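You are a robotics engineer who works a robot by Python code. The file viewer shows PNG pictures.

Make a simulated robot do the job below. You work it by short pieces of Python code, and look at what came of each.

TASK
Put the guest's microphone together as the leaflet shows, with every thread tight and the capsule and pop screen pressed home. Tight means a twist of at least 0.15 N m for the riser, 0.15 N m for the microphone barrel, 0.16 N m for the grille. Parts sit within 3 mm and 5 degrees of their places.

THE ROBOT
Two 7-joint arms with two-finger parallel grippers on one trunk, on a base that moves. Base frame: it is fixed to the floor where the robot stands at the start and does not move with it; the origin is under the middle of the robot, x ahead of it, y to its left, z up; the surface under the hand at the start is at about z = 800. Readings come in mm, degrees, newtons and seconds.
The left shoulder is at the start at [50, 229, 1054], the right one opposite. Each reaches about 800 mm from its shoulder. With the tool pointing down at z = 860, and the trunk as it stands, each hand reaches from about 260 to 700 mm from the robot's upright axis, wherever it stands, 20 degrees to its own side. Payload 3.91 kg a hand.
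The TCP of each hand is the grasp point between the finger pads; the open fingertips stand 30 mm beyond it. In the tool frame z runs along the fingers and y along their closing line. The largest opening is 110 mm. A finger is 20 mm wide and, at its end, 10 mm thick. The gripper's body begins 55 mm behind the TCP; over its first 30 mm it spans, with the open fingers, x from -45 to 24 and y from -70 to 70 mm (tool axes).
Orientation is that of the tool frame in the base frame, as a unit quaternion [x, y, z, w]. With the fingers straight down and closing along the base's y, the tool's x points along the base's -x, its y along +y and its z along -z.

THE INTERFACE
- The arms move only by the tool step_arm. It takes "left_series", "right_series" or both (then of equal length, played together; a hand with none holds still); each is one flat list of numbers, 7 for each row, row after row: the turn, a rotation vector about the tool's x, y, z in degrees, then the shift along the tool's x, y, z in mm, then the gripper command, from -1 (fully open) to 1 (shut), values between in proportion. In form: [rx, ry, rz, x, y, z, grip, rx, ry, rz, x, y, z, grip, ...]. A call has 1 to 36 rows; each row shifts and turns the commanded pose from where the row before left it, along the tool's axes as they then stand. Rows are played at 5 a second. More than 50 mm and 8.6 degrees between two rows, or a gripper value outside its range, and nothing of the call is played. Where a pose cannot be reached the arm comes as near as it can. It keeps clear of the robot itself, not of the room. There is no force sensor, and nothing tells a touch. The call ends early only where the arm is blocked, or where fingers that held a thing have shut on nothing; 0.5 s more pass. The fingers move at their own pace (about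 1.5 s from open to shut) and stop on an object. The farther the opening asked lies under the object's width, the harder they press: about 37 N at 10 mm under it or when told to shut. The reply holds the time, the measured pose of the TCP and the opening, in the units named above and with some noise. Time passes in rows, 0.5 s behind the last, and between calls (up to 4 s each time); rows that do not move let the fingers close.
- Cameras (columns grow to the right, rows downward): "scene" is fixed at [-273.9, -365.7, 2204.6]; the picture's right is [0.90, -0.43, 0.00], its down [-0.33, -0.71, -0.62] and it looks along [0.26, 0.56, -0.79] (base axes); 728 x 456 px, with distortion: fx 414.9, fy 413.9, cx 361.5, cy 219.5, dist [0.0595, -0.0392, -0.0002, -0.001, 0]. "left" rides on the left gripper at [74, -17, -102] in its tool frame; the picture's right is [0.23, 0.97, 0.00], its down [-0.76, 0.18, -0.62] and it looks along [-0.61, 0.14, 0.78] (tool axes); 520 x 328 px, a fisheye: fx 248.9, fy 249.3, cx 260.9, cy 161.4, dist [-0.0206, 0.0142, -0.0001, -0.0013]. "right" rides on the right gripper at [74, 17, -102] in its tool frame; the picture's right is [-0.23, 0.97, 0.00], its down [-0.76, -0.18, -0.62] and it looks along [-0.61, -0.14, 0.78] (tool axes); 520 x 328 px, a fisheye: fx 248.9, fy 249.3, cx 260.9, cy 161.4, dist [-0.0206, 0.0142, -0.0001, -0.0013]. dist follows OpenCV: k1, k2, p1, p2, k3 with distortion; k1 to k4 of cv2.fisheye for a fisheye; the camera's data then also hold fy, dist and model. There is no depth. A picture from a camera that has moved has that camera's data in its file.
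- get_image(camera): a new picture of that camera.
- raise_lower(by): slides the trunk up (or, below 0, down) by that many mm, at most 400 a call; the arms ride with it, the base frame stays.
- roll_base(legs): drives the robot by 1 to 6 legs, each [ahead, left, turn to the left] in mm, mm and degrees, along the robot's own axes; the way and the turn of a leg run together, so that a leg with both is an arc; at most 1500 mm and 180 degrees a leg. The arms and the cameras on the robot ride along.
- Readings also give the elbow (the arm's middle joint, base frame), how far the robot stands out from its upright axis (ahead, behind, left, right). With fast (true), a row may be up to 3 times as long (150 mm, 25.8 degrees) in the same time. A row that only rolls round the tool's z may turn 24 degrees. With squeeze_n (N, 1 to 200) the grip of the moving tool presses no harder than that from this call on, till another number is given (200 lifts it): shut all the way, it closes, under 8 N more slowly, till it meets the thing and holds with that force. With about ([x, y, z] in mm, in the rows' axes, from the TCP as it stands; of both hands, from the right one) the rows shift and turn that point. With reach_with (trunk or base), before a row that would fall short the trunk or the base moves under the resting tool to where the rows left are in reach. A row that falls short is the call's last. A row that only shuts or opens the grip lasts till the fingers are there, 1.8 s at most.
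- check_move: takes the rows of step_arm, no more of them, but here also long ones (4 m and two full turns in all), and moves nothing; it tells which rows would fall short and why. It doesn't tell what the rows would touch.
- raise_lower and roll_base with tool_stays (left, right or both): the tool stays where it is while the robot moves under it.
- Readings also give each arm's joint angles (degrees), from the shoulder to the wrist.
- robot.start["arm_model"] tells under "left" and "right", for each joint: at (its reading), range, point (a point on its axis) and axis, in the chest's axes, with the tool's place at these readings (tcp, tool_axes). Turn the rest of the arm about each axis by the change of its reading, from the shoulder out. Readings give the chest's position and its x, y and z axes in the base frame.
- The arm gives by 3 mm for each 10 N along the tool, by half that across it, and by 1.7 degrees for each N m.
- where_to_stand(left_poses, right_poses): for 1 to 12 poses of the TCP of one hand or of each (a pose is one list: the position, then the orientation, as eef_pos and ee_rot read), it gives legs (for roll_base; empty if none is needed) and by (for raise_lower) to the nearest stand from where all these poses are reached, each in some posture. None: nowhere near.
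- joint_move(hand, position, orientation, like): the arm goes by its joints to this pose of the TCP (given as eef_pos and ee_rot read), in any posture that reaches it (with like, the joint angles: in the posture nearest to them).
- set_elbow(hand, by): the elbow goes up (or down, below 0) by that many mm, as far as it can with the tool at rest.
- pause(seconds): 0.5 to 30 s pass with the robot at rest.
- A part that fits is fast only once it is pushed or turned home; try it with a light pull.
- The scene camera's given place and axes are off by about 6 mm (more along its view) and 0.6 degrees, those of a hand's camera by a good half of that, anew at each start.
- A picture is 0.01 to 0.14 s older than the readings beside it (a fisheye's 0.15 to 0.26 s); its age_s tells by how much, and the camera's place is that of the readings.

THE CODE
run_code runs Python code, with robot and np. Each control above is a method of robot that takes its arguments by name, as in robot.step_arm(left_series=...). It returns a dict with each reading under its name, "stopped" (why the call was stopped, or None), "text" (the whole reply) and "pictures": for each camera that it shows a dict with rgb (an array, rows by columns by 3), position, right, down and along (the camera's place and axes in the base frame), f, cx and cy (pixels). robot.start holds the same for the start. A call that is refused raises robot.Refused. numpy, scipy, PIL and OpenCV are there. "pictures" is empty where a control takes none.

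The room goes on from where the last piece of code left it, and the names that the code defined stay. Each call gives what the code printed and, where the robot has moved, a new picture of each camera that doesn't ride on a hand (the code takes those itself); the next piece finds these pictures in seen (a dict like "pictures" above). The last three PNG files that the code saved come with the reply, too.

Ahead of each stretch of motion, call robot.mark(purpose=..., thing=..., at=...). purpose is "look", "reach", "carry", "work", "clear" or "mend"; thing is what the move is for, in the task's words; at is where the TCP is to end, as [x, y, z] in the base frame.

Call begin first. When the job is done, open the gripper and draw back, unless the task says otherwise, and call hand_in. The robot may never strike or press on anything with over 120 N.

Request:
begin()

```text
The code runs in /workdir/runs/start0.
t: 0.0
left_eef_pos: [313.4, 475.3, 1090.5]
left_ee_rot: [0.0, 1.0, 0.0, 0.001]
left_opening: 110.1
left_joint angles: [105.5, -7.2, 62.5, 99.3, 68.1, 115.2, 79.1]
left_elbow: [346.3, 209.3, 1147.7]
right_eef_pos: [478.2, -241.8, 1019.7]
right_ee_rot: [0.0, 1.0, 0.001, 0.0]
right_opening: 110.0
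right_joint angles: [95.9, 44.5, -70.0, 91.0, -84.9, 114.0, -131.6]
right_elbow: [282.3, -434.0, 1086.0]
trunk travel left (down, up): [-274.0, 229.0]
robot x, y, heading: [1.2, 2.7, -0.1]
stands out: [527.0, 295.0, 545.0, 503.0]
chest position: [-0.5, -0.2, 1055.3]
chest axes: [[1.0, 0.0, 0.0], [0.0, 1.0, 0.0], [0.0, 0.0, 1.0]]
at 0 s; pictures: scene
```

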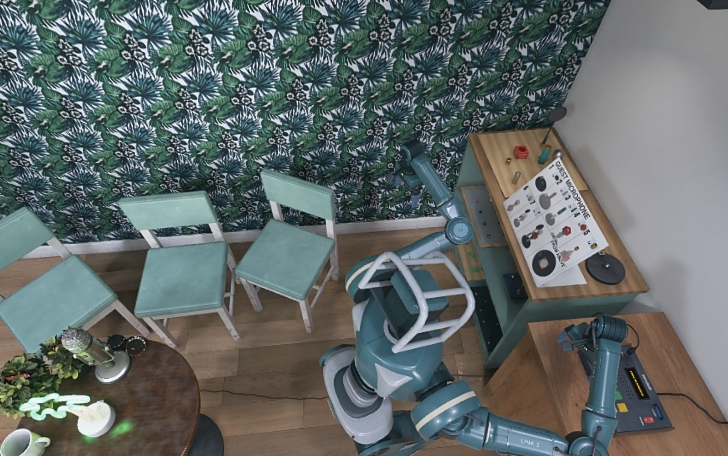

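```python
from PIL import Image
import cv2
print(robot.start.keys())
print(robot.start['arm_model'])
def save(p,name,scale=2,crop=None):
    im=Image.fromarray(np.asarray(p['rgb']).astype('uint8'))
    if crop: im=im.crop(crop)
    im=im.resize((int(im.width*scale),int(im.height*scale)),Image.LANCZOS)
    im.save(name)
s=robot.get_image(camera='scene'); print(s.keys()); ps=s['pictures']['scene']; print({k:v for k,v in ps.items() if k!='rgb'})
save(ps,'s.png',5,(450,90,680,320))
pl=robot.get_image(camera='left')['pictures']['left']; save(pl,'l.png')
pr=robot.get_image(camera='right')['pictures']['right']; save(pr,'r.png')
print({k:v for k,v in pl.items() if k!='rgb'})
```

```text
dict_keys(['stopped', 'text', 't', 'left_eef_pos', 'left_ee_rot', 'left_opening', 'left_joint angles', 'left_elbow', 'right_eef_pos', 'right_ee_rot', 'right_opening', 'right_joint angles', 'right_elbow', 'trunk travel left (down, up)', 'robot x, y, heading', 'stands out', 'chest position', 'chest axes', 'pictures', 'arm_model'])
{'left': {'at': [105.49, -7.22, 62.52, 99.32, 68.06, 115.16, 79.14], 'range': [[-66.0, 170.0], [-23.0, 147.0], [-147.0, 147.0], [2.0, 144.0], [-164.0, 164.0], [-115.0, 115.0], [-172.0, 172.0]], 'point': [[50.0, 164.6, 0.0], [50.0, 229.0, 0.0], [138.9, 217.3, 24.6], [346.1, 207.7, 91.6], [348.5, 293.4, 139.2], [313.7, 474.7, 225.9], [313.7, 474.7, 170.9]], 'axis': [[0.0, -1.0, 0.0], [-0.267, 0.0, 0.9637], [-0.9561, 0.1256, -0.2649], [-0.2927, -0.4577, 0.8395], [0.1705, -0.8889, -0.4252], [-0.9821, -0.1883, 0.0], [0.0, 0.0, 1.0]], 'slides': [False, False, False, False, False, False, False], 'tcp': [313.7, 474.7, 35.9], 'tool_axes': [[-1.0, 0.0001, 0.0], [0.0001, 1.0, 0.0], [0.0, 0.0, -1.0]]}, 'right': {'at': [95.94, 44.46, -70.03, 90.98, -84.92, 113.98, -131.61], 'range':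 [[-66.0, 170.0], [-23.0, 147.0], [-147.0, 147.0], [2.0, 144.0], [-164.0, 164.0], [-115.0, 115.0], [-172.0, 172.0]], 'point': [[50.0, -164.6, 0.0], [50.0, -229.0, 0.0], [116.0, -294.1, 6.9], [282.5, -432.7, 31.0], [355.2, -380.9, 71.7], [479.0, -241.7, 154.6], [479.0, -241.7, 99.6]], 'axis': [[0.0, -1.0, 0.0], [0.1035, 0.0, -0.9946], [0.7099, -0.7004, 0.0738], [-0.3352, -0.2438, 0.9101], [0.6072, 0.6827, 0.4065], [-0.7472, 0.6646, 0.0001], [0.0, 0.0001, -1.0]], 'slides': [False, False, False, False, False, False, False], 'tcp': [479.0, -241.7, -35.4], 'tool_axes': [[-1.0, 0.0008, 0.0], [0.0008, 1.0, 0.0001], [0.0, 0.0001, -1.0]]}}
dict_keys(['stopped', 'text', 'taken', 'pictures'])
{'position': array([-273.9, -365.7, 2204.6]), 'right': array([ 0.9048, -0.4257,  0.    ]), 'down': array([-0.3349, -0.7117, -0.6175]), 'along': array([ 0.2629,  0.5588, -0.7865]), 'f': 414.9, 'cx': 361.5, 'cy': 219.5, 'fy': 413.9, 'dist': array([ 0.0595, -0.0392, -0.0002, -0.001 ,  0.    ]), 'model': 'radial', 'age_s': 0.102}
{'position': array([ 240.2,  456.6, 1193.1]), 'right': array([-2.269e-01,  9.739e-01, -8.000e-04]), 'down': array([0.7611, 0.1779, 0.6238]), 'along': array([ 0.6076,  0.141 , -0.7816]), 'f': 248.9, 'cx': 260.9, 'cy': 161.4, 'fy': 249.3, 'dist': array([-0.0206,  0.0142, -0.0001, -0.0013]), 'model': 'fisheye', 'age_s': 0.202}
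at 0 s; pictures: s.png, l.png, r.png
```

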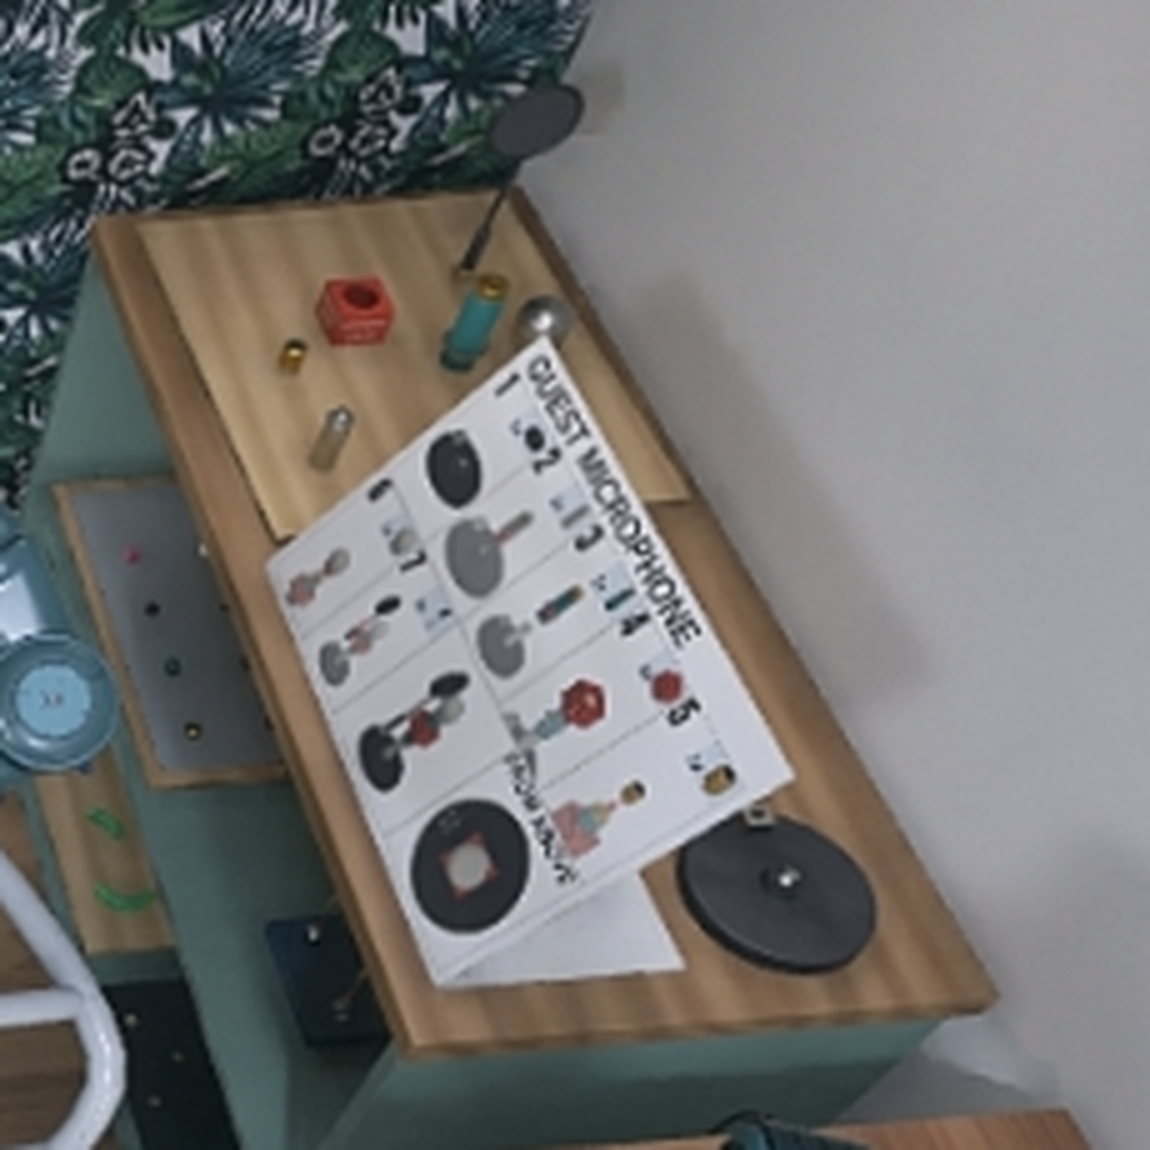

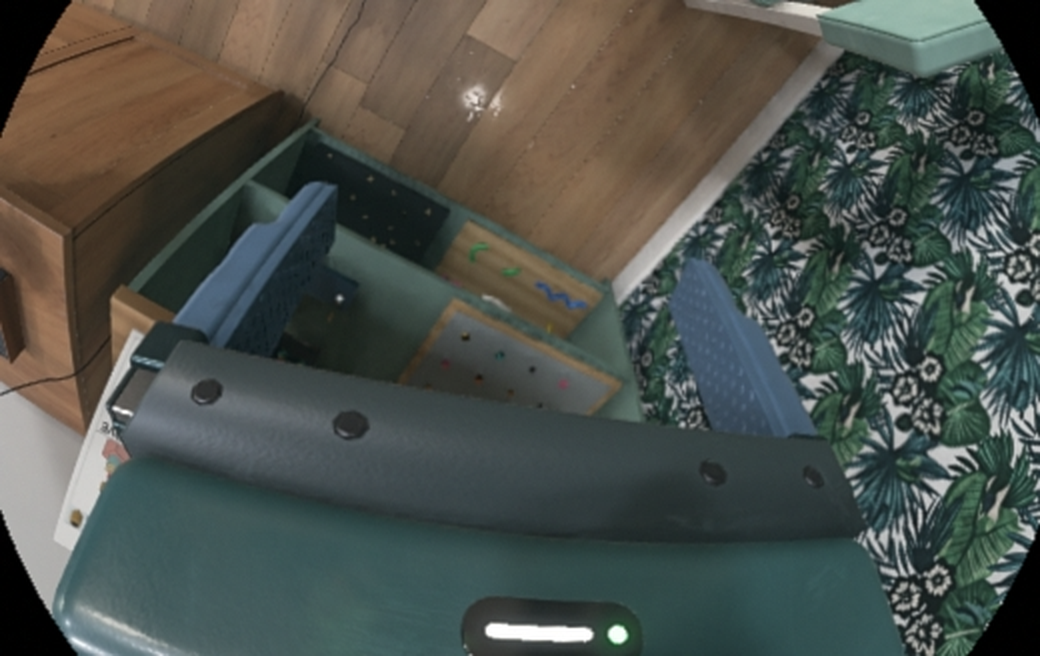

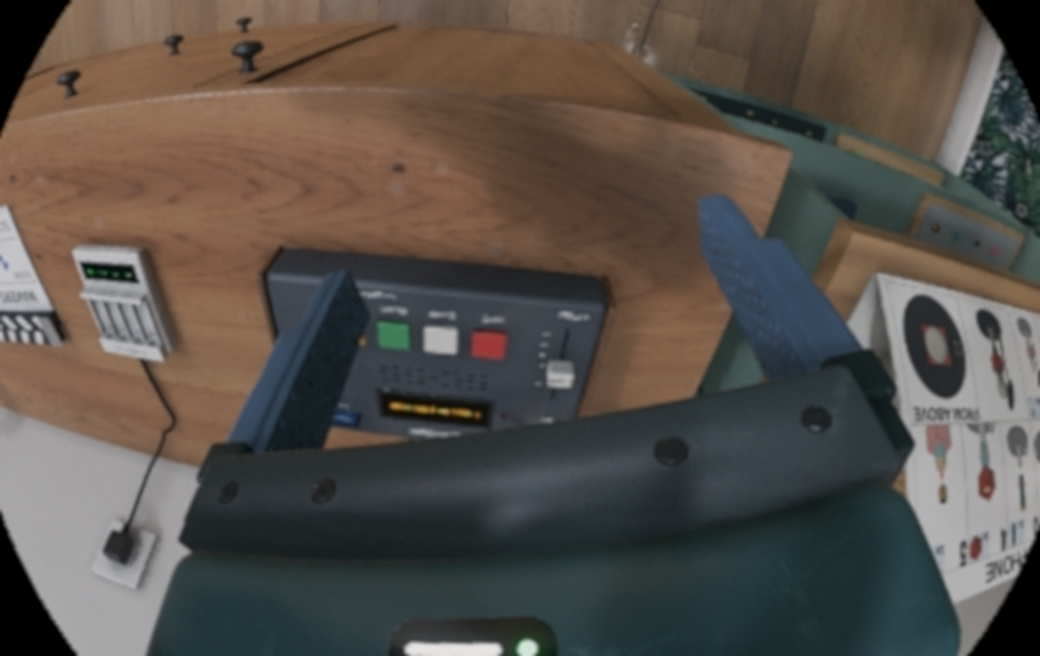

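```python
from scipy.spatial.transform import Rotation as Rot
def K(p): return np.array([[p['f'],0,p['cx']],[0,p['fy'],p['cy']],[0,0,1.]])
def CR(p):
    M=np.array([p['right'],p['down'],p['along']]).T
    u,_,vt=np.linalg.svd(M); return u@vt
def ray(p,u,v):
    pt=np.array([[[u,v]]],float)
    if p['model']=='fisheye': n=cv2.fisheye.undistortPoints(pt,K(p),np.array(p['dist'],float))[0,0]
    else: n=cv2.undistortPoints(pt,K(p),np.array(p['dist'],float))[0,0]
    d=CR(p)@np.array([n[0],n[1],1.]); return np.array(p['position'],float),d/np.linalg.norm(d)
def onz(p,u,v,z):
    o,d=ray(p,u,v); return o+d*(z-o[2])/d[2]
def proj(p,P):
    P=np.atleast_2d(np.array(P,float)); c=(P-p['position'])@CR(p)
    if p['model']=='fisheye':
        r=np.hypot(c[:,0],c[:,1]); th=np.arctan2(r,c[:,2]); k=p['dist']
        td=th*(1+k[0]*th**2+k[1]*th**4+k[2]*th**6+k[3]*th**8); s=td/np.maximum(r,1e-9)
        return np.stack([p['f']*c[:,0]*s+p['cx'],p['fy']*c[:,1]*s+p['cy']],1)
    return cv2.projectPoints(c.reshape(-1,1,3),np.zeros(3),np.zeros(3),K(p),np.array(p['dist'],float))[0][:,0]
def tri(obs):
    A=np.zeros((3,3));b=np.zeros(3);R=[]
    for p,u,v in obs:
        o,d=ray(p,u,v);M=np.eye(3)-np.outer(d,d);A+=M;b+=M@o;R.append((o,M))
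    X=np.linalg.solve(A,b); return X,[round(float(np.linalg.norm(M@(X-o))),1) for o,M in R]
def avg(cam,n=8):
    ps=[robot.get_image(camera=cam)['pictures'][cam] for i in range(n)]
    p=dict(ps[-1]); p['rgb']=np.mean([np.asarray(q['rgb'],float) for q in ps],0)
    for k in ['position','right','down','along']: p[k]=np.mean([q[k] for q in ps],0)
    return p
np.set_printoptions(precision=1,suppress=True)
S0=avg('scene',12); R0=avg('right',8); L0=avg('left',4)
im=Image.fromarray(S0['rgb'].astype('uint8')).crop((485,145,625,300)).resize((140*8,155*8),Image.BICUBIC).rotate(62,expand=False,resample=Image.BICUBIC); im.save('s.png')
save(R0,'r.png',6,(380,90,520,320))
save(S0,'s2.png',10,(480,95,590,200))
```

```text
at 0 s; pictures: s.png, r.png, s2.png
```

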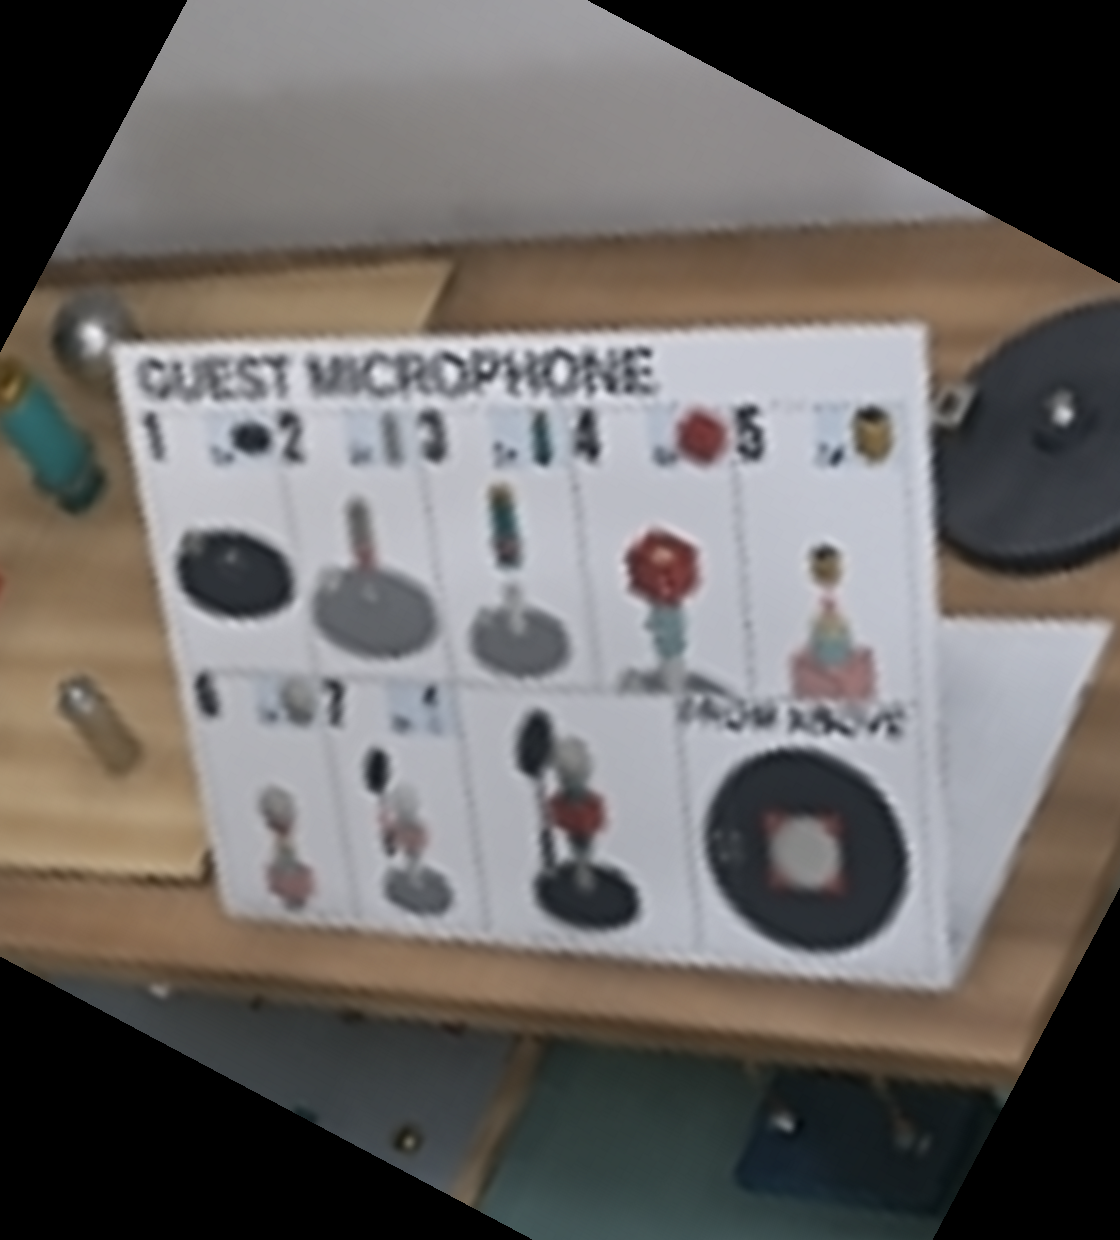

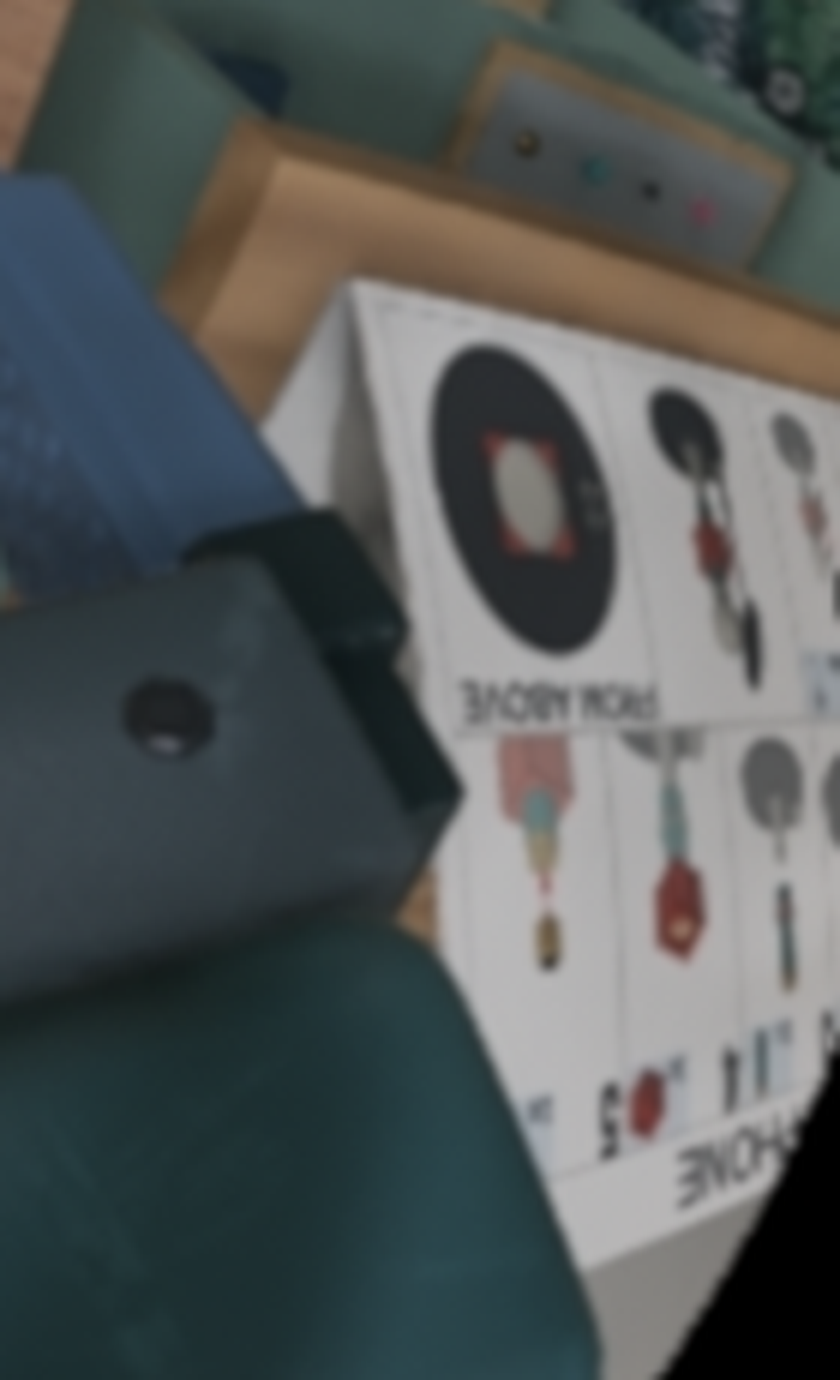

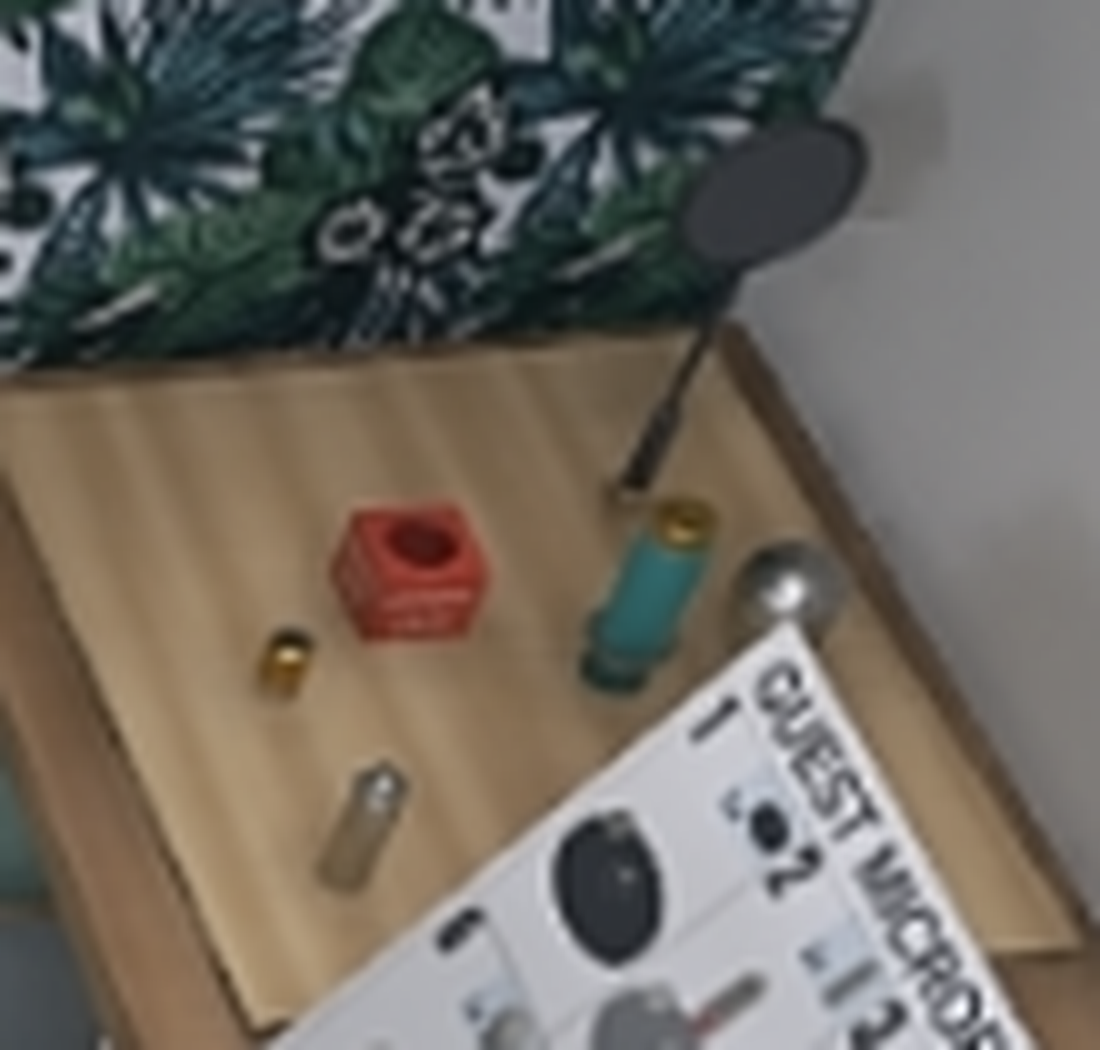

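```python
def uc(x,y,x0,y0,s): return (x0+(x+.5)/s-.5,y0+(y+.5)/s-.5)
A=lambda x,y:uc(x,y,450,90,5); B=lambda x,y:uc(x,y,380,90,6); C=lambda x,y:uc(x,y,480,95,10)
print('corner',tri([(S0,*A(413,1045)),(R0,*B(280,157))]))
print('leaf BR',tri([(S0,*A(440,985)),(R0,*B(353,281))]))
print('above',tri([(S0,*A(468,866)),(R0,*B(528,495))]))
print('red icon',tri([(S0,*A(667,686)),(R0,*B(648,1105))]))
print('caps',tri([(S0,*A(632,793)),(R0,*B(548,938))]))
for z in (780,800,820):
  print(z)
  for n,q in dict(FR=A(413,1045),BR=A(997,992),BL=A(520,186),FL=A(95,218),leafBL=A(268,567),leafBR=A(440,985),foot=A(683,967),base=A(775,897),riser=C(345,872),caps=C(280,685),cube=C(402,610),barrel=C(612,668),pop=C(630,492),grille=C(765,625)).items(): print(n,onz(S0,*q,z))
```

```text
corner (array([640.3,  34.4, 762.3]), [5.8, 5.8])
leaf BR (array([678.6,  59.7, 783.2]), [5.3, 5.3])
above (array([725.9, 111.4, 846.8]), [7.8, 7.8])
red icon (array([ 820. ,  104.8, 1025.4]), [8.7, 8.7])
caps (array([776.7,  63.7, 973.5]), [8.2, 8.2])
780
FR [622.4  29.2 780. ]
BR [1050.5 -119.7  780. ]
BL [1372.8  777.1  780. ]
FL [947.7 925.8 780. ]
leafBL [816.9 461.2 780. ]
leafBR [674.6  61.1 780. ]
foot [852.7  -4.1 780. ]
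base [963.1  13.7 780. ]
riser [942.3 546.2 780. ]
caps [992.1 660.3 780. ]
cube [1078.2  677.5  780. ]
barrel [1143.   601.2  780. ]
pop [1234.8  697.8  780. ]
grille [1229.3  593.2  780. ]
800
FR [609.8  23.6 800. ]
BR [1031.9 -123.2  800. ]
BL [1349.7  761.1  800. ]
FL [930.6 907.7 800. ]
leafBL [801.6 449.6 800. ]
leafBR [661.3  55.2 800. ]
foot [836.9  -9.2 800. ]
base [945.7   8.4 800. ]
riser [925.2 533.4 800. ]
caps [974.4 645.9 800. ]
cube [1059.2  662.9  800. ]
barrel [1123.1  587.6  800. ]
pop [1213.6  682.9  800. ]
grille [1208.2  579.7  800. ]
820
FR [597.2  18.1 820. ]
BR [1013.3 -126.6  820. ]
BL [1326.6  745.   820. ]
FL [913.4 889.6 820. ]
leafBL [786.3 438.  820. ]
leafBR [647.9  49.2 820. ]
foot [821.1 -14.3 820. ]
base [928.3   3.1 820. ]
riser [908.1 520.6 820. ]
caps [956.6 631.5 820. ]
cube [1040.2  648.2  820. ]
barrel [1103.2  574.   820. ]
pop [1192.4  668.   820. ]
grille [1187.1  566.3  820. ]
at 0 s; pictures: none, as the robot has not moved
```

```python
def topmap(p,z,xr,yr,res,name,grid=200,ang=0):
    # picture: up = +x', left = +y' (frame turned by ang)
    xs=np.arange(xr[1],xr[0],-res); ys=np.arange(yr[1],yr[0],-res)
    X,Y=np.meshgrid(xs,ys,indexing='ij'); c,s=np.cos(np.radians(ang)),np.sin(np.radians(ang))
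    P=np.stack([c*X.ravel()-s*Y.ravel(),s*X.ravel()+c*Y.ravel(),np.full(X.size,z)],1)
    uv=proj(p,P).reshape(X.shape+(2,)).astype('float32')
    im=cv2.remap(np.asarray(p['rgb'],'float32'),uv[...,0],uv[...,1],cv2.INTER_CUBIC).clip(0,255).astype('uint8').copy()
    if grid:
      for x in np.arange(np.ceil(xr[0]/grid)*grid,xr[1],grid):
        r=int(round((xr[1]-x)/res)); cv2.line(im,(0,r),(im.shape[1],r),(255,255,0),1); cv2.putText(im,str(int(x)),(2,r-2),0,0.45,(255,255,0),1)
      for y in np.arange(np.ceil(yr[0]/grid)*grid,yr[1],grid):
        r=int(round((yr[1]-y)/res)); cv2.line(im,(r,0),(r,im.shape[0]),(255,255,0),1); cv2.putText(im,str(int(y)),(r+2,12),0,0.45,(255,255,0),1)
    Image.fromarray(im).save(name)
topmap(S0,0,(-900,1100),(-500,1500),2,'m0.png',ang=-20)
topmap(S0,785,(-900,1100),(-500,1500),2,'m1.png',ang=-20)
save(S0,'s.png',2)
```

```text
at 0 s; pictures: m0.png, m1.png, s.png
```

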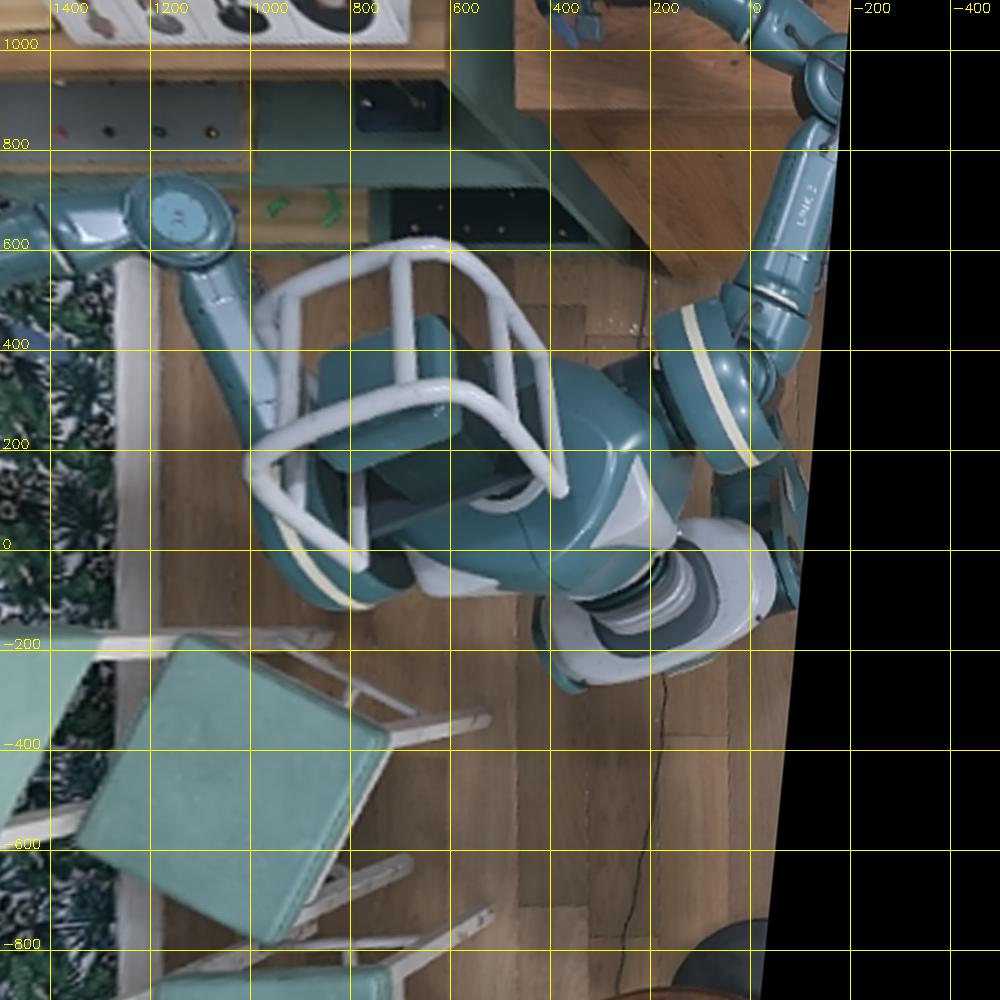

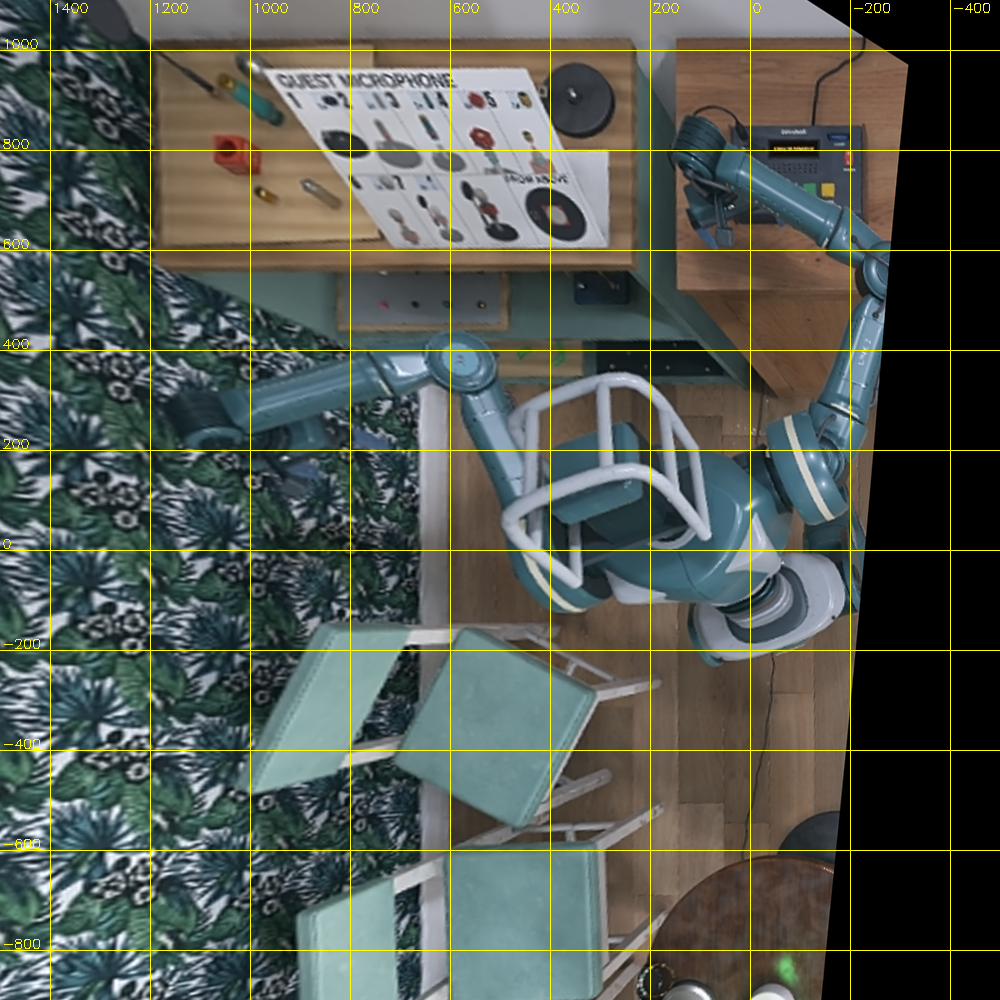

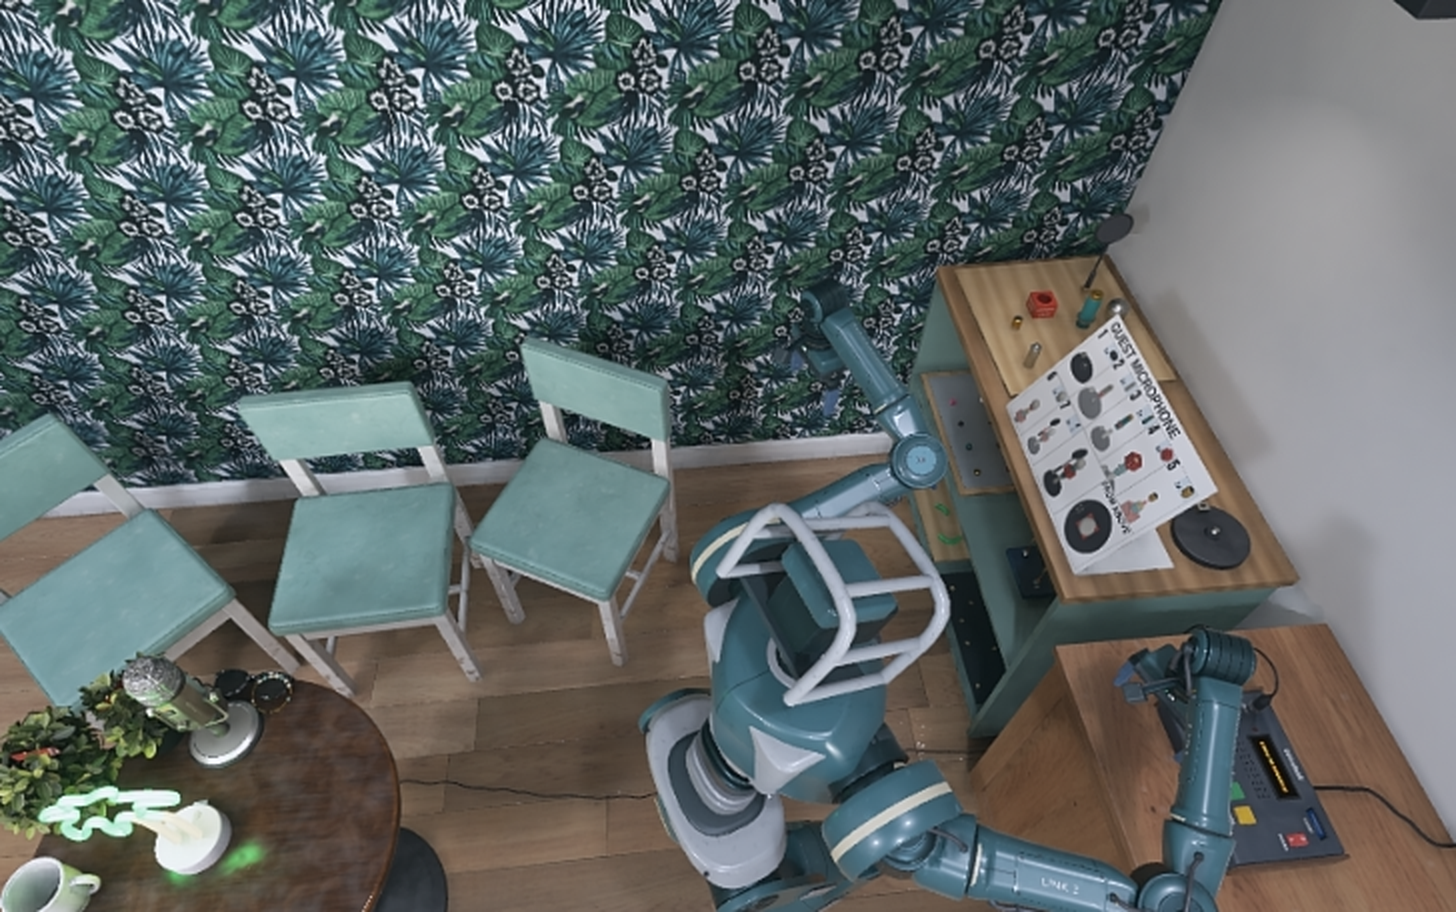

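```python
RW=Rot.from_euler('z',-20,degrees=True).as_matrix()
def W(*a): return RW@np.array(a if len(a)==3 else a[0],float)   # room -> base frame
def U(P): return np.array(P,float)@RW                            # base -> room frame
def onplane(p,u,v,n,c):
    o,d=ray(p,u,v); o=U(o); d=U(d); n=np.array(n,float); return o+d*(c-n@o)/(n@d)
for z in (770,785):
    br=U(onz(S0,*A(440,985),z)); bl=U(onz(S0,*A(268,567),z)); print(br,bl)
    print('TR',onplane(S0,*A(795,775),[0,1,0],br[1]),'TL',onplane(S0,*A(545,337),[0,1,0],bl[1]))
    for n,b,t in [('riser',C(345,872),C(385,775)),('caps',C(280,685),C(291,643)),('barrel',C(612,668),C(688,520)),('pop',C(630,492),C(812,120))]:
        pb=U(onz(S0,*b,z+5)); o,d=ray(S0,*t); o=U(o);d=U(d); k=((pb-o)[:2]@d[:2])/(d[:2]@d[:2]); print(n,pb,o+k*d)
    print('stud',U(onz(S0,*A(787,878),z+30)),'socket',U(onz(S0,*A(758,813),z+35)))
AM=robot.start['arm_model']
def fk(h,q):
    m=AM[h]; R=np.eye(3); t=np.zeros(3); pts=[];ax=[]
    for i in range(7):
        p=np.array(m['point'][i]); a=np.array(m['axis'][i]); a=a/np.linalg.norm(a)
        pts.append(R@p+t); ax.append(R@a)
        Ri=Rot.from_rotvec(a*np.radians(q[i]-m['at'][i])).as_matrix()
        t=R@(p-Ri@p)+t; R=R@Ri
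    return R@np.array(m['tcp'])+t, R@np.array(m['tool_axes']).T, np.array(pts), np.array(ax)
for q in ([0,0,0,2,0,0,0],[90,0,0,2,0,0,0],[0,90,0,2,0,0,0],[0,0,0,90,0,0,0]):
    p,R,pts,ax=fk('left',q); print(q,p,pts[3],pts[5],np.linalg.norm(pts[5]-pts[1]))
for e in (2,10,20,30,40,60): 
    p,R,pts,ax=fk('left',[0,0,0,e,0,0,0]); print(e,np.linalg.norm(pts[5]-pts[1]))
print(repr(robot.start['left_ee_rot']),repr(robot.start['left_eef_pos']),list(robot.start['left_ee_rot']))
save(S0,'s.png',6,(300,320,500,456))
```

```text
[618.2 293.3 770. ] [615.1 720.9 770. ]
TR [ 770.7  293.3 1036.2] TL [ 766.   720.9 1038. ]
riser [701.5 840.1 775. ] [701.1 840.3 839. ]
caps [709.4 964.8 775. ] [707.5 965.9 802. ]
barrel [872.  960.7 775. ] [873.8 959.4 871.3]
pop [ 925.3 1083.4  775. ] [ 929.  1080.8 1001.9]
stud [902.7 347.2 800. ] socket [903.9 404.9 805. ]
[610.4 285.6 785. ] [607.3 708.8 785. ]
TR [ 761.3  285.6 1048.4] TL [ 756.6  708.8 1050.2]
riser [692.8 826.7 790. ] [692.4 826.9 853.3]
caps [700.6 950.  790. ] [698.6 951.2 816.7]
barrel [861.4 946.1 790. ] [863.3 944.7 885.3]
pop [ 914.2 1067.4  790. ] [ 917.9 1064.9 1014.5]
stud [891.7 338.8 815. ] socket [892.8 395.9 820. ]
[0, 0, 0, 2, 0, 0, 0] [  67.2  229.  -800.4] [  70.  229. -310.] [  60.6  229.  -610.5] 610.5989717742883
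[90, 0, 0, 2, 0, 0, 0] [850.4 229.   17.2] [360. 229.  20.] [660.5 229.   10.6] 610.5989717742885
[0, 90, 0, 2, 0, 0, 0] [  67.3 1029.4    0. ] [ 70. 539.   0.] [ 60.6 839.5  -0. ] 610.5989717742885
[0, 0, 0, 90, 0, 0, 0] [ 560.  229. -330.] [  70.  229. -310.] [ 370.  229. -330.] 459.62897719572766
2 610.5989717742883
10 611.1552675629774
20 607.6657451821864
30 599.5528025642005
40 586.878237174354
60 548.2644644934581
[0.0, 1.0, 0.0, 0.001] [313.4, 475.3, 1090.5] [0.0, 1.0, 0.0, 0.001]
at 0 s; pictures: s.png
```

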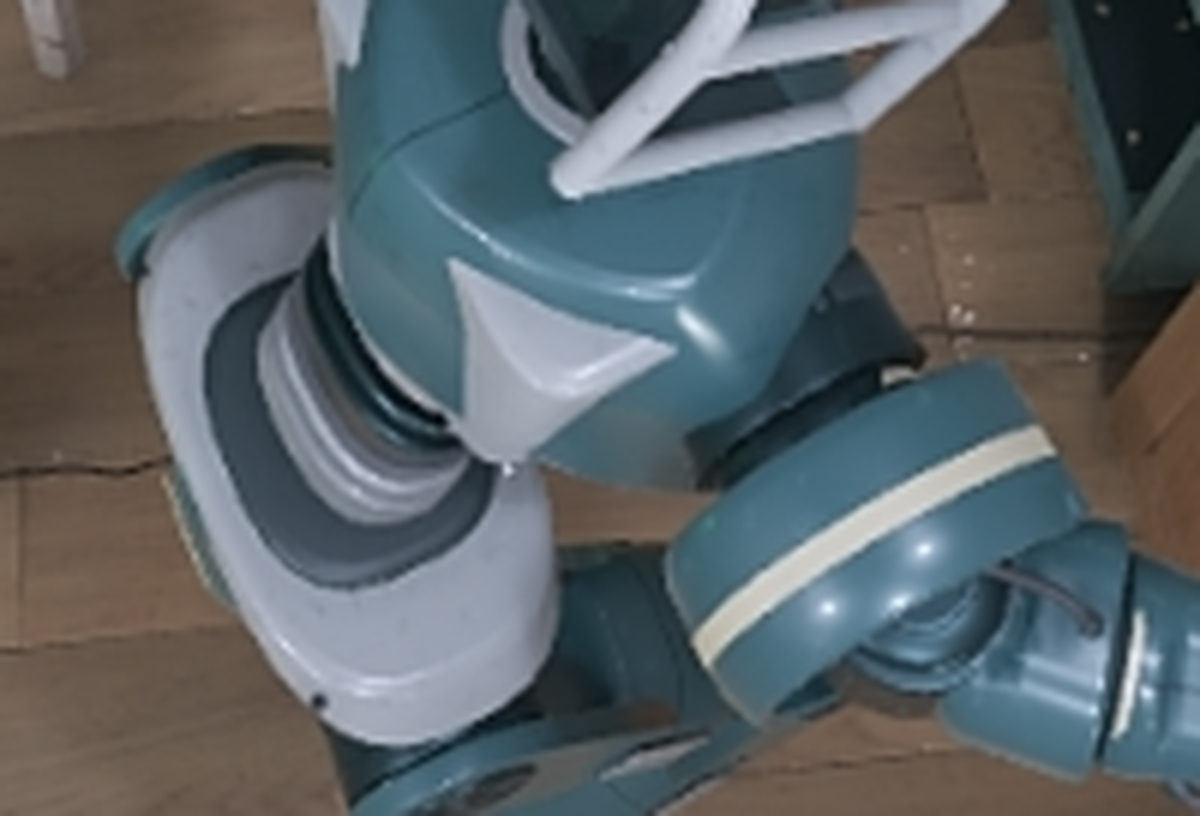

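```python
ST=dict(robot.start); GR={'left':-1.,'right':-1.}
def upd(r,show=True):
    ST.update({k:v for k,v in r.items() if k!='pictures'})
    if show:
        b=ST['robot x, y, heading']
        print('t',ST['t'],'stopped',r['stopped'],'| L tcp room',U(ST['left_eef_pos']),'open',ST['left_opening'],'q',ST['left_joint angles'],'elbow',U(ST['left_elbow']),'| base room',U([b[0],b[1],0])[:2],round(b[2]+20,1),'chest',U(ST['chest position']),'out',ST['stands out'])
        if r['stopped']: print(r['text'])
    return r
def leg_to(u,v,hd,frm=None):
    b=frm if frm is not None else ST['robot x, y, heading']
    D=W(u,v,0)[:2]-np.array(b[:2]); th=np.radians(hd-20-b[2]); a=-(np.radians(b[2])+th/2)
    d=np.array([[np.cos(a),-np.sin(a)],[np.sin(a),np.cos(a)]])@D/np.sinc(th/2/np.pi)
    return [float(d[0]),float(d[1]),float(np.degrees(th))]
def tcp_after(u,v,hd,h='left',dz=0):
    b=ST['robot x, y, heading']; p=np.array(ST[h+'_eef_pos'])-[b[0],b[1],0]
    return Rot.from_euler('z',hd-20-b[2],degrees=True).apply(p)+W(u,v,dz)
def mark(p,t,at): robot.mark(purpose=p,thing=t,at=[round(float(x),1) for x in at])
lg=leg_to(50,250,-25); print(lg,U(tcp_after(50,250,-25)))
mark('look','leaflet',tcp_after(50,250,-25))
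r=upd(robot.roll_base(legs=[lg])); print(r['text']); print(r['pictures'].keys())
L1=avg('left',6); save(L1,'l.png')
```

```text
[39.764568247920444, 255.5112589362328, -44.9] [ 532.2  547.2 1090.5]
t 2.9 stopped None | L tcp room [ 537.3  542.3 1090.2] open 110.1 q [105.5, -7.2, 62.5, 99.3, 68.0, 115.2, 79.1] elbow [ 450.7  288.5 1147. ] | base room [ 50.  249.1] -25.5 chest [  50.7  250.5 1054.6] out [527.0, 295.0, 544.0, 504.0]
t: 2.9
left_eef_pos: [690.4, 325.8, 1090.2]
left_ee_rot: [0.387, 0.922, 0.0, 0.0]
left_opening: 110.1
left_joint angles: [105.5, -7.2, 62.5, 99.3, 68.0, 115.2, 79.1]
left_elbow: [522.2, 116.9, 1147.0]
right_eef_pos: [295.0, -292.3, 1018.0]
right_ee_rot: [0.388, 0.922, 0.0, 0.001]
right_opening: 110.0
right_joint angles: [95.9, 44.5, -70.0, 91.0, -84.9, 114.0, -131.6]
right_elbow: [19.6, -285.2, 1083.8]
trunk travel left (down, up): [-274.0, 229.0]
robot x, y, heading: [132.2, 217.0, -45.5]
stands out: [527.0, 295.0, 544.0, 504.0]
chest position: [133.3, 218.1, 1054.6]
chest axes: [[0.6999, -0.7142, 0.0001], [0.7142, 0.6999, 0.0003], [-0.0003, -0.0002, 1.0]]
dict_keys([])
at 3 s; pictures: scene, l.png
```

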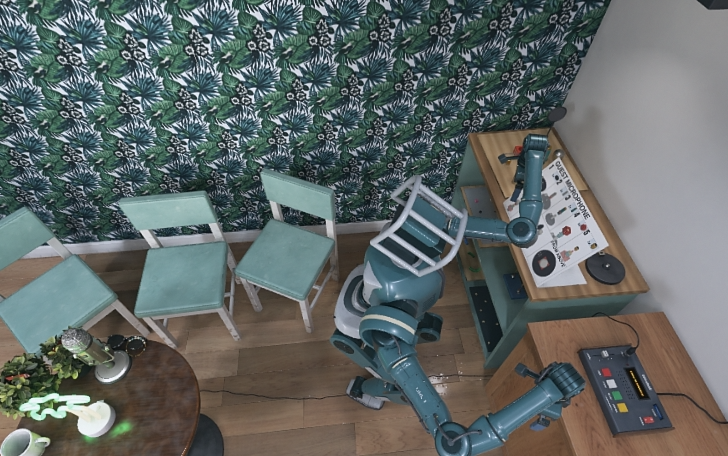

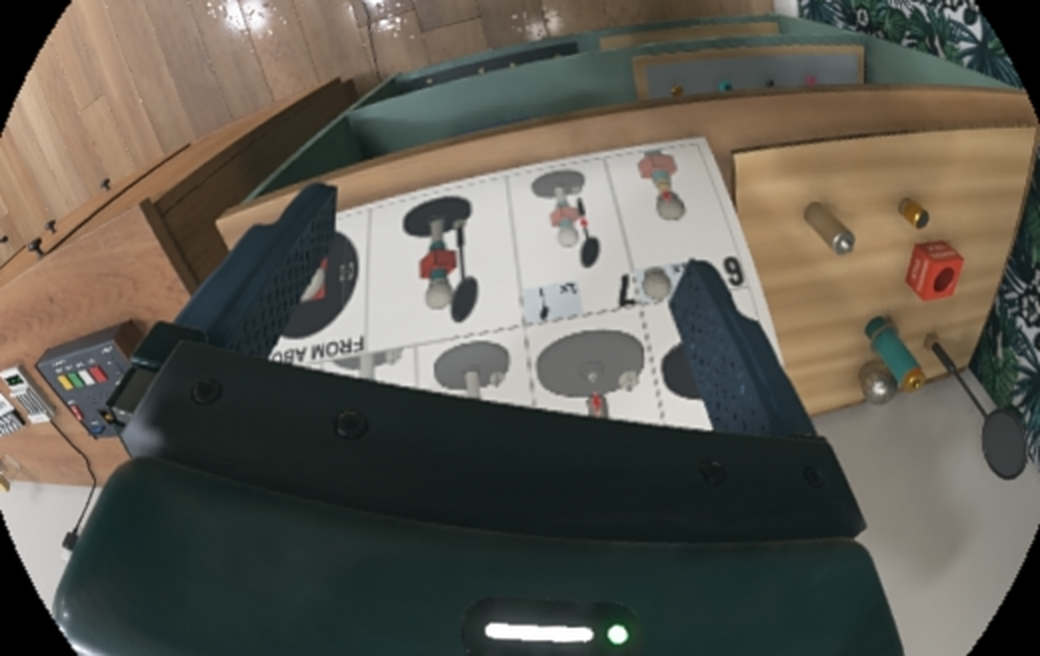

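```python
from scipy.spatial.transform import Slerp
# camera mount (tool frame)
def mount(p,pos,q):
    R=Rot.from_quat(q).as_matrix(); return R.T@(p['position']-np.array(pos)), R.T@CR(p)
m1=mount(L0,robot.start['left_eef_pos'],robot.start['left_ee_rot']); m2=mount(L1,ST['left_eef_pos'],ST['left_ee_rot'])
with np.printoptions(precision=4): print(m1,m2)
def cur(h='left'): return np.array(ST[h+'_eef_pos'],float),Rot.from_quat(ST[h+'_ee_rot'])
def rows_from(p,R,poses,grips):
    out=[]
    for (p1,R1),g in zip(poses,grips):
        out+=list((R.inv()*R1).as_rotvec(degrees=True))+list(R.inv().apply(p1-p))+[g]; p,R=p1,R1
    return [float(x) for x in out]
p,R=cur(); w=p-R.apply([0,0,190])
n=5; poses=[]
for i in range(1,n+1):
    s=[.14,.38,.64,.87,1][i-1]
    R1=Rot.from_rotvec(W(0,-1,0)*np.radians(24*s))*R; poses.append((w+W(0,0,-25)*s+R1.apply([0,0,190]),R1))
print(U(poses[-1][0]))
rows=rows_from(p,R,poses,[-1]*n)
print(robot.check_move(left_series=rows)['text'])
mark('look','leaflet',poses[-1][0])
r=upd(robot.step_arm(left_series=rows)); print(r['text'],r['pictures'].keys(),poses[-1][0],poses[-1][1].as_quat().round(3).tolist())
L2=avg('left',10); save(L2,'l.png')
im=Image.fromarray(L2['rgb'].astype('uint8')).crop((90,0,410,200)).rotate(180).resize((1600,1000),Image.BICUBIC); im.save('l2.png')
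S1=avg('scene',6); save(S1,'s.png',6,(310,280,510,456))
```

```text
(array([  72.9947,  -18.7   , -102.7462]), array([[ 0.227 , -0.7623, -0.6061],
       [ 0.9739,  0.1779,  0.141 ],
       [ 0.0003, -0.6222,  0.7828]])) (array([  72.2567,  -16.3788, -102.9   ]), array([[ 0.2266, -0.7618, -0.6069],
       [ 0.974 ,  0.1778,  0.1405],
       [ 0.0009, -0.6229,  0.7823]]))
[ 614.6  542.3 1081.6]
every row is in reach
t 4.4 stopped None | L tcp room [ 614.2  541.6 1081.5] open 110.1 q [110.2, -11.5, 72.2, 103.3, 88.0, 97.2, 86.2] elbow [ 432.9  275.1 1166.6] | base room [ 50.1 249.4] -25.5 chest [  51.   251.  1055.1] out [527.0, 295.0, 576.0, 503.0]
t: 4.4
left_eef_pos: [762.4, 298.9, 1081.5]
left_ee_rot: [0.38, 0.901, 0.009, 0.208]
left_opening: 110.1
left_joint angles: [110.2, -11.5, 72.2, 103.3, 88.0, 97.2, 86.2]
left_elbow: [500.9, 110.4, 1166.6]
right_eef_pos: [295.5, -292.1, 1018.0]
right_ee_rot: [0.388, 0.922, 0.0, 0.001]
right_opening: 110.0
right_joint angles: [95.9, 44.5, -70.0, 91.0, -85.0, 113.9, -131.6]
right_elbow: [21.4, -283.7, 1086.8]
left joints allow a turn about the tool's z of: [260.0, -80.0]
trunk travel left (down, up): [-274.0, 229.0]
robot x, y, heading: [132.4, 217.2, -45.5]
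stands out: [527.0, 295.0, 576.0, 503.0]
chest position: [133.8, 218.4, 1055.1]
chest axes: [[0.6998, -0.7143, -0.0001], [0.7143, 0.6998, -0.0001], [0.0001, 0.0, 1.0]] dict_keys([]) [ 763.   299.4 1081.6] [0.379, 0.902, 0.01, 0.208]
at 4 s; pictures: scene, l.png, l2.png, s.png
```

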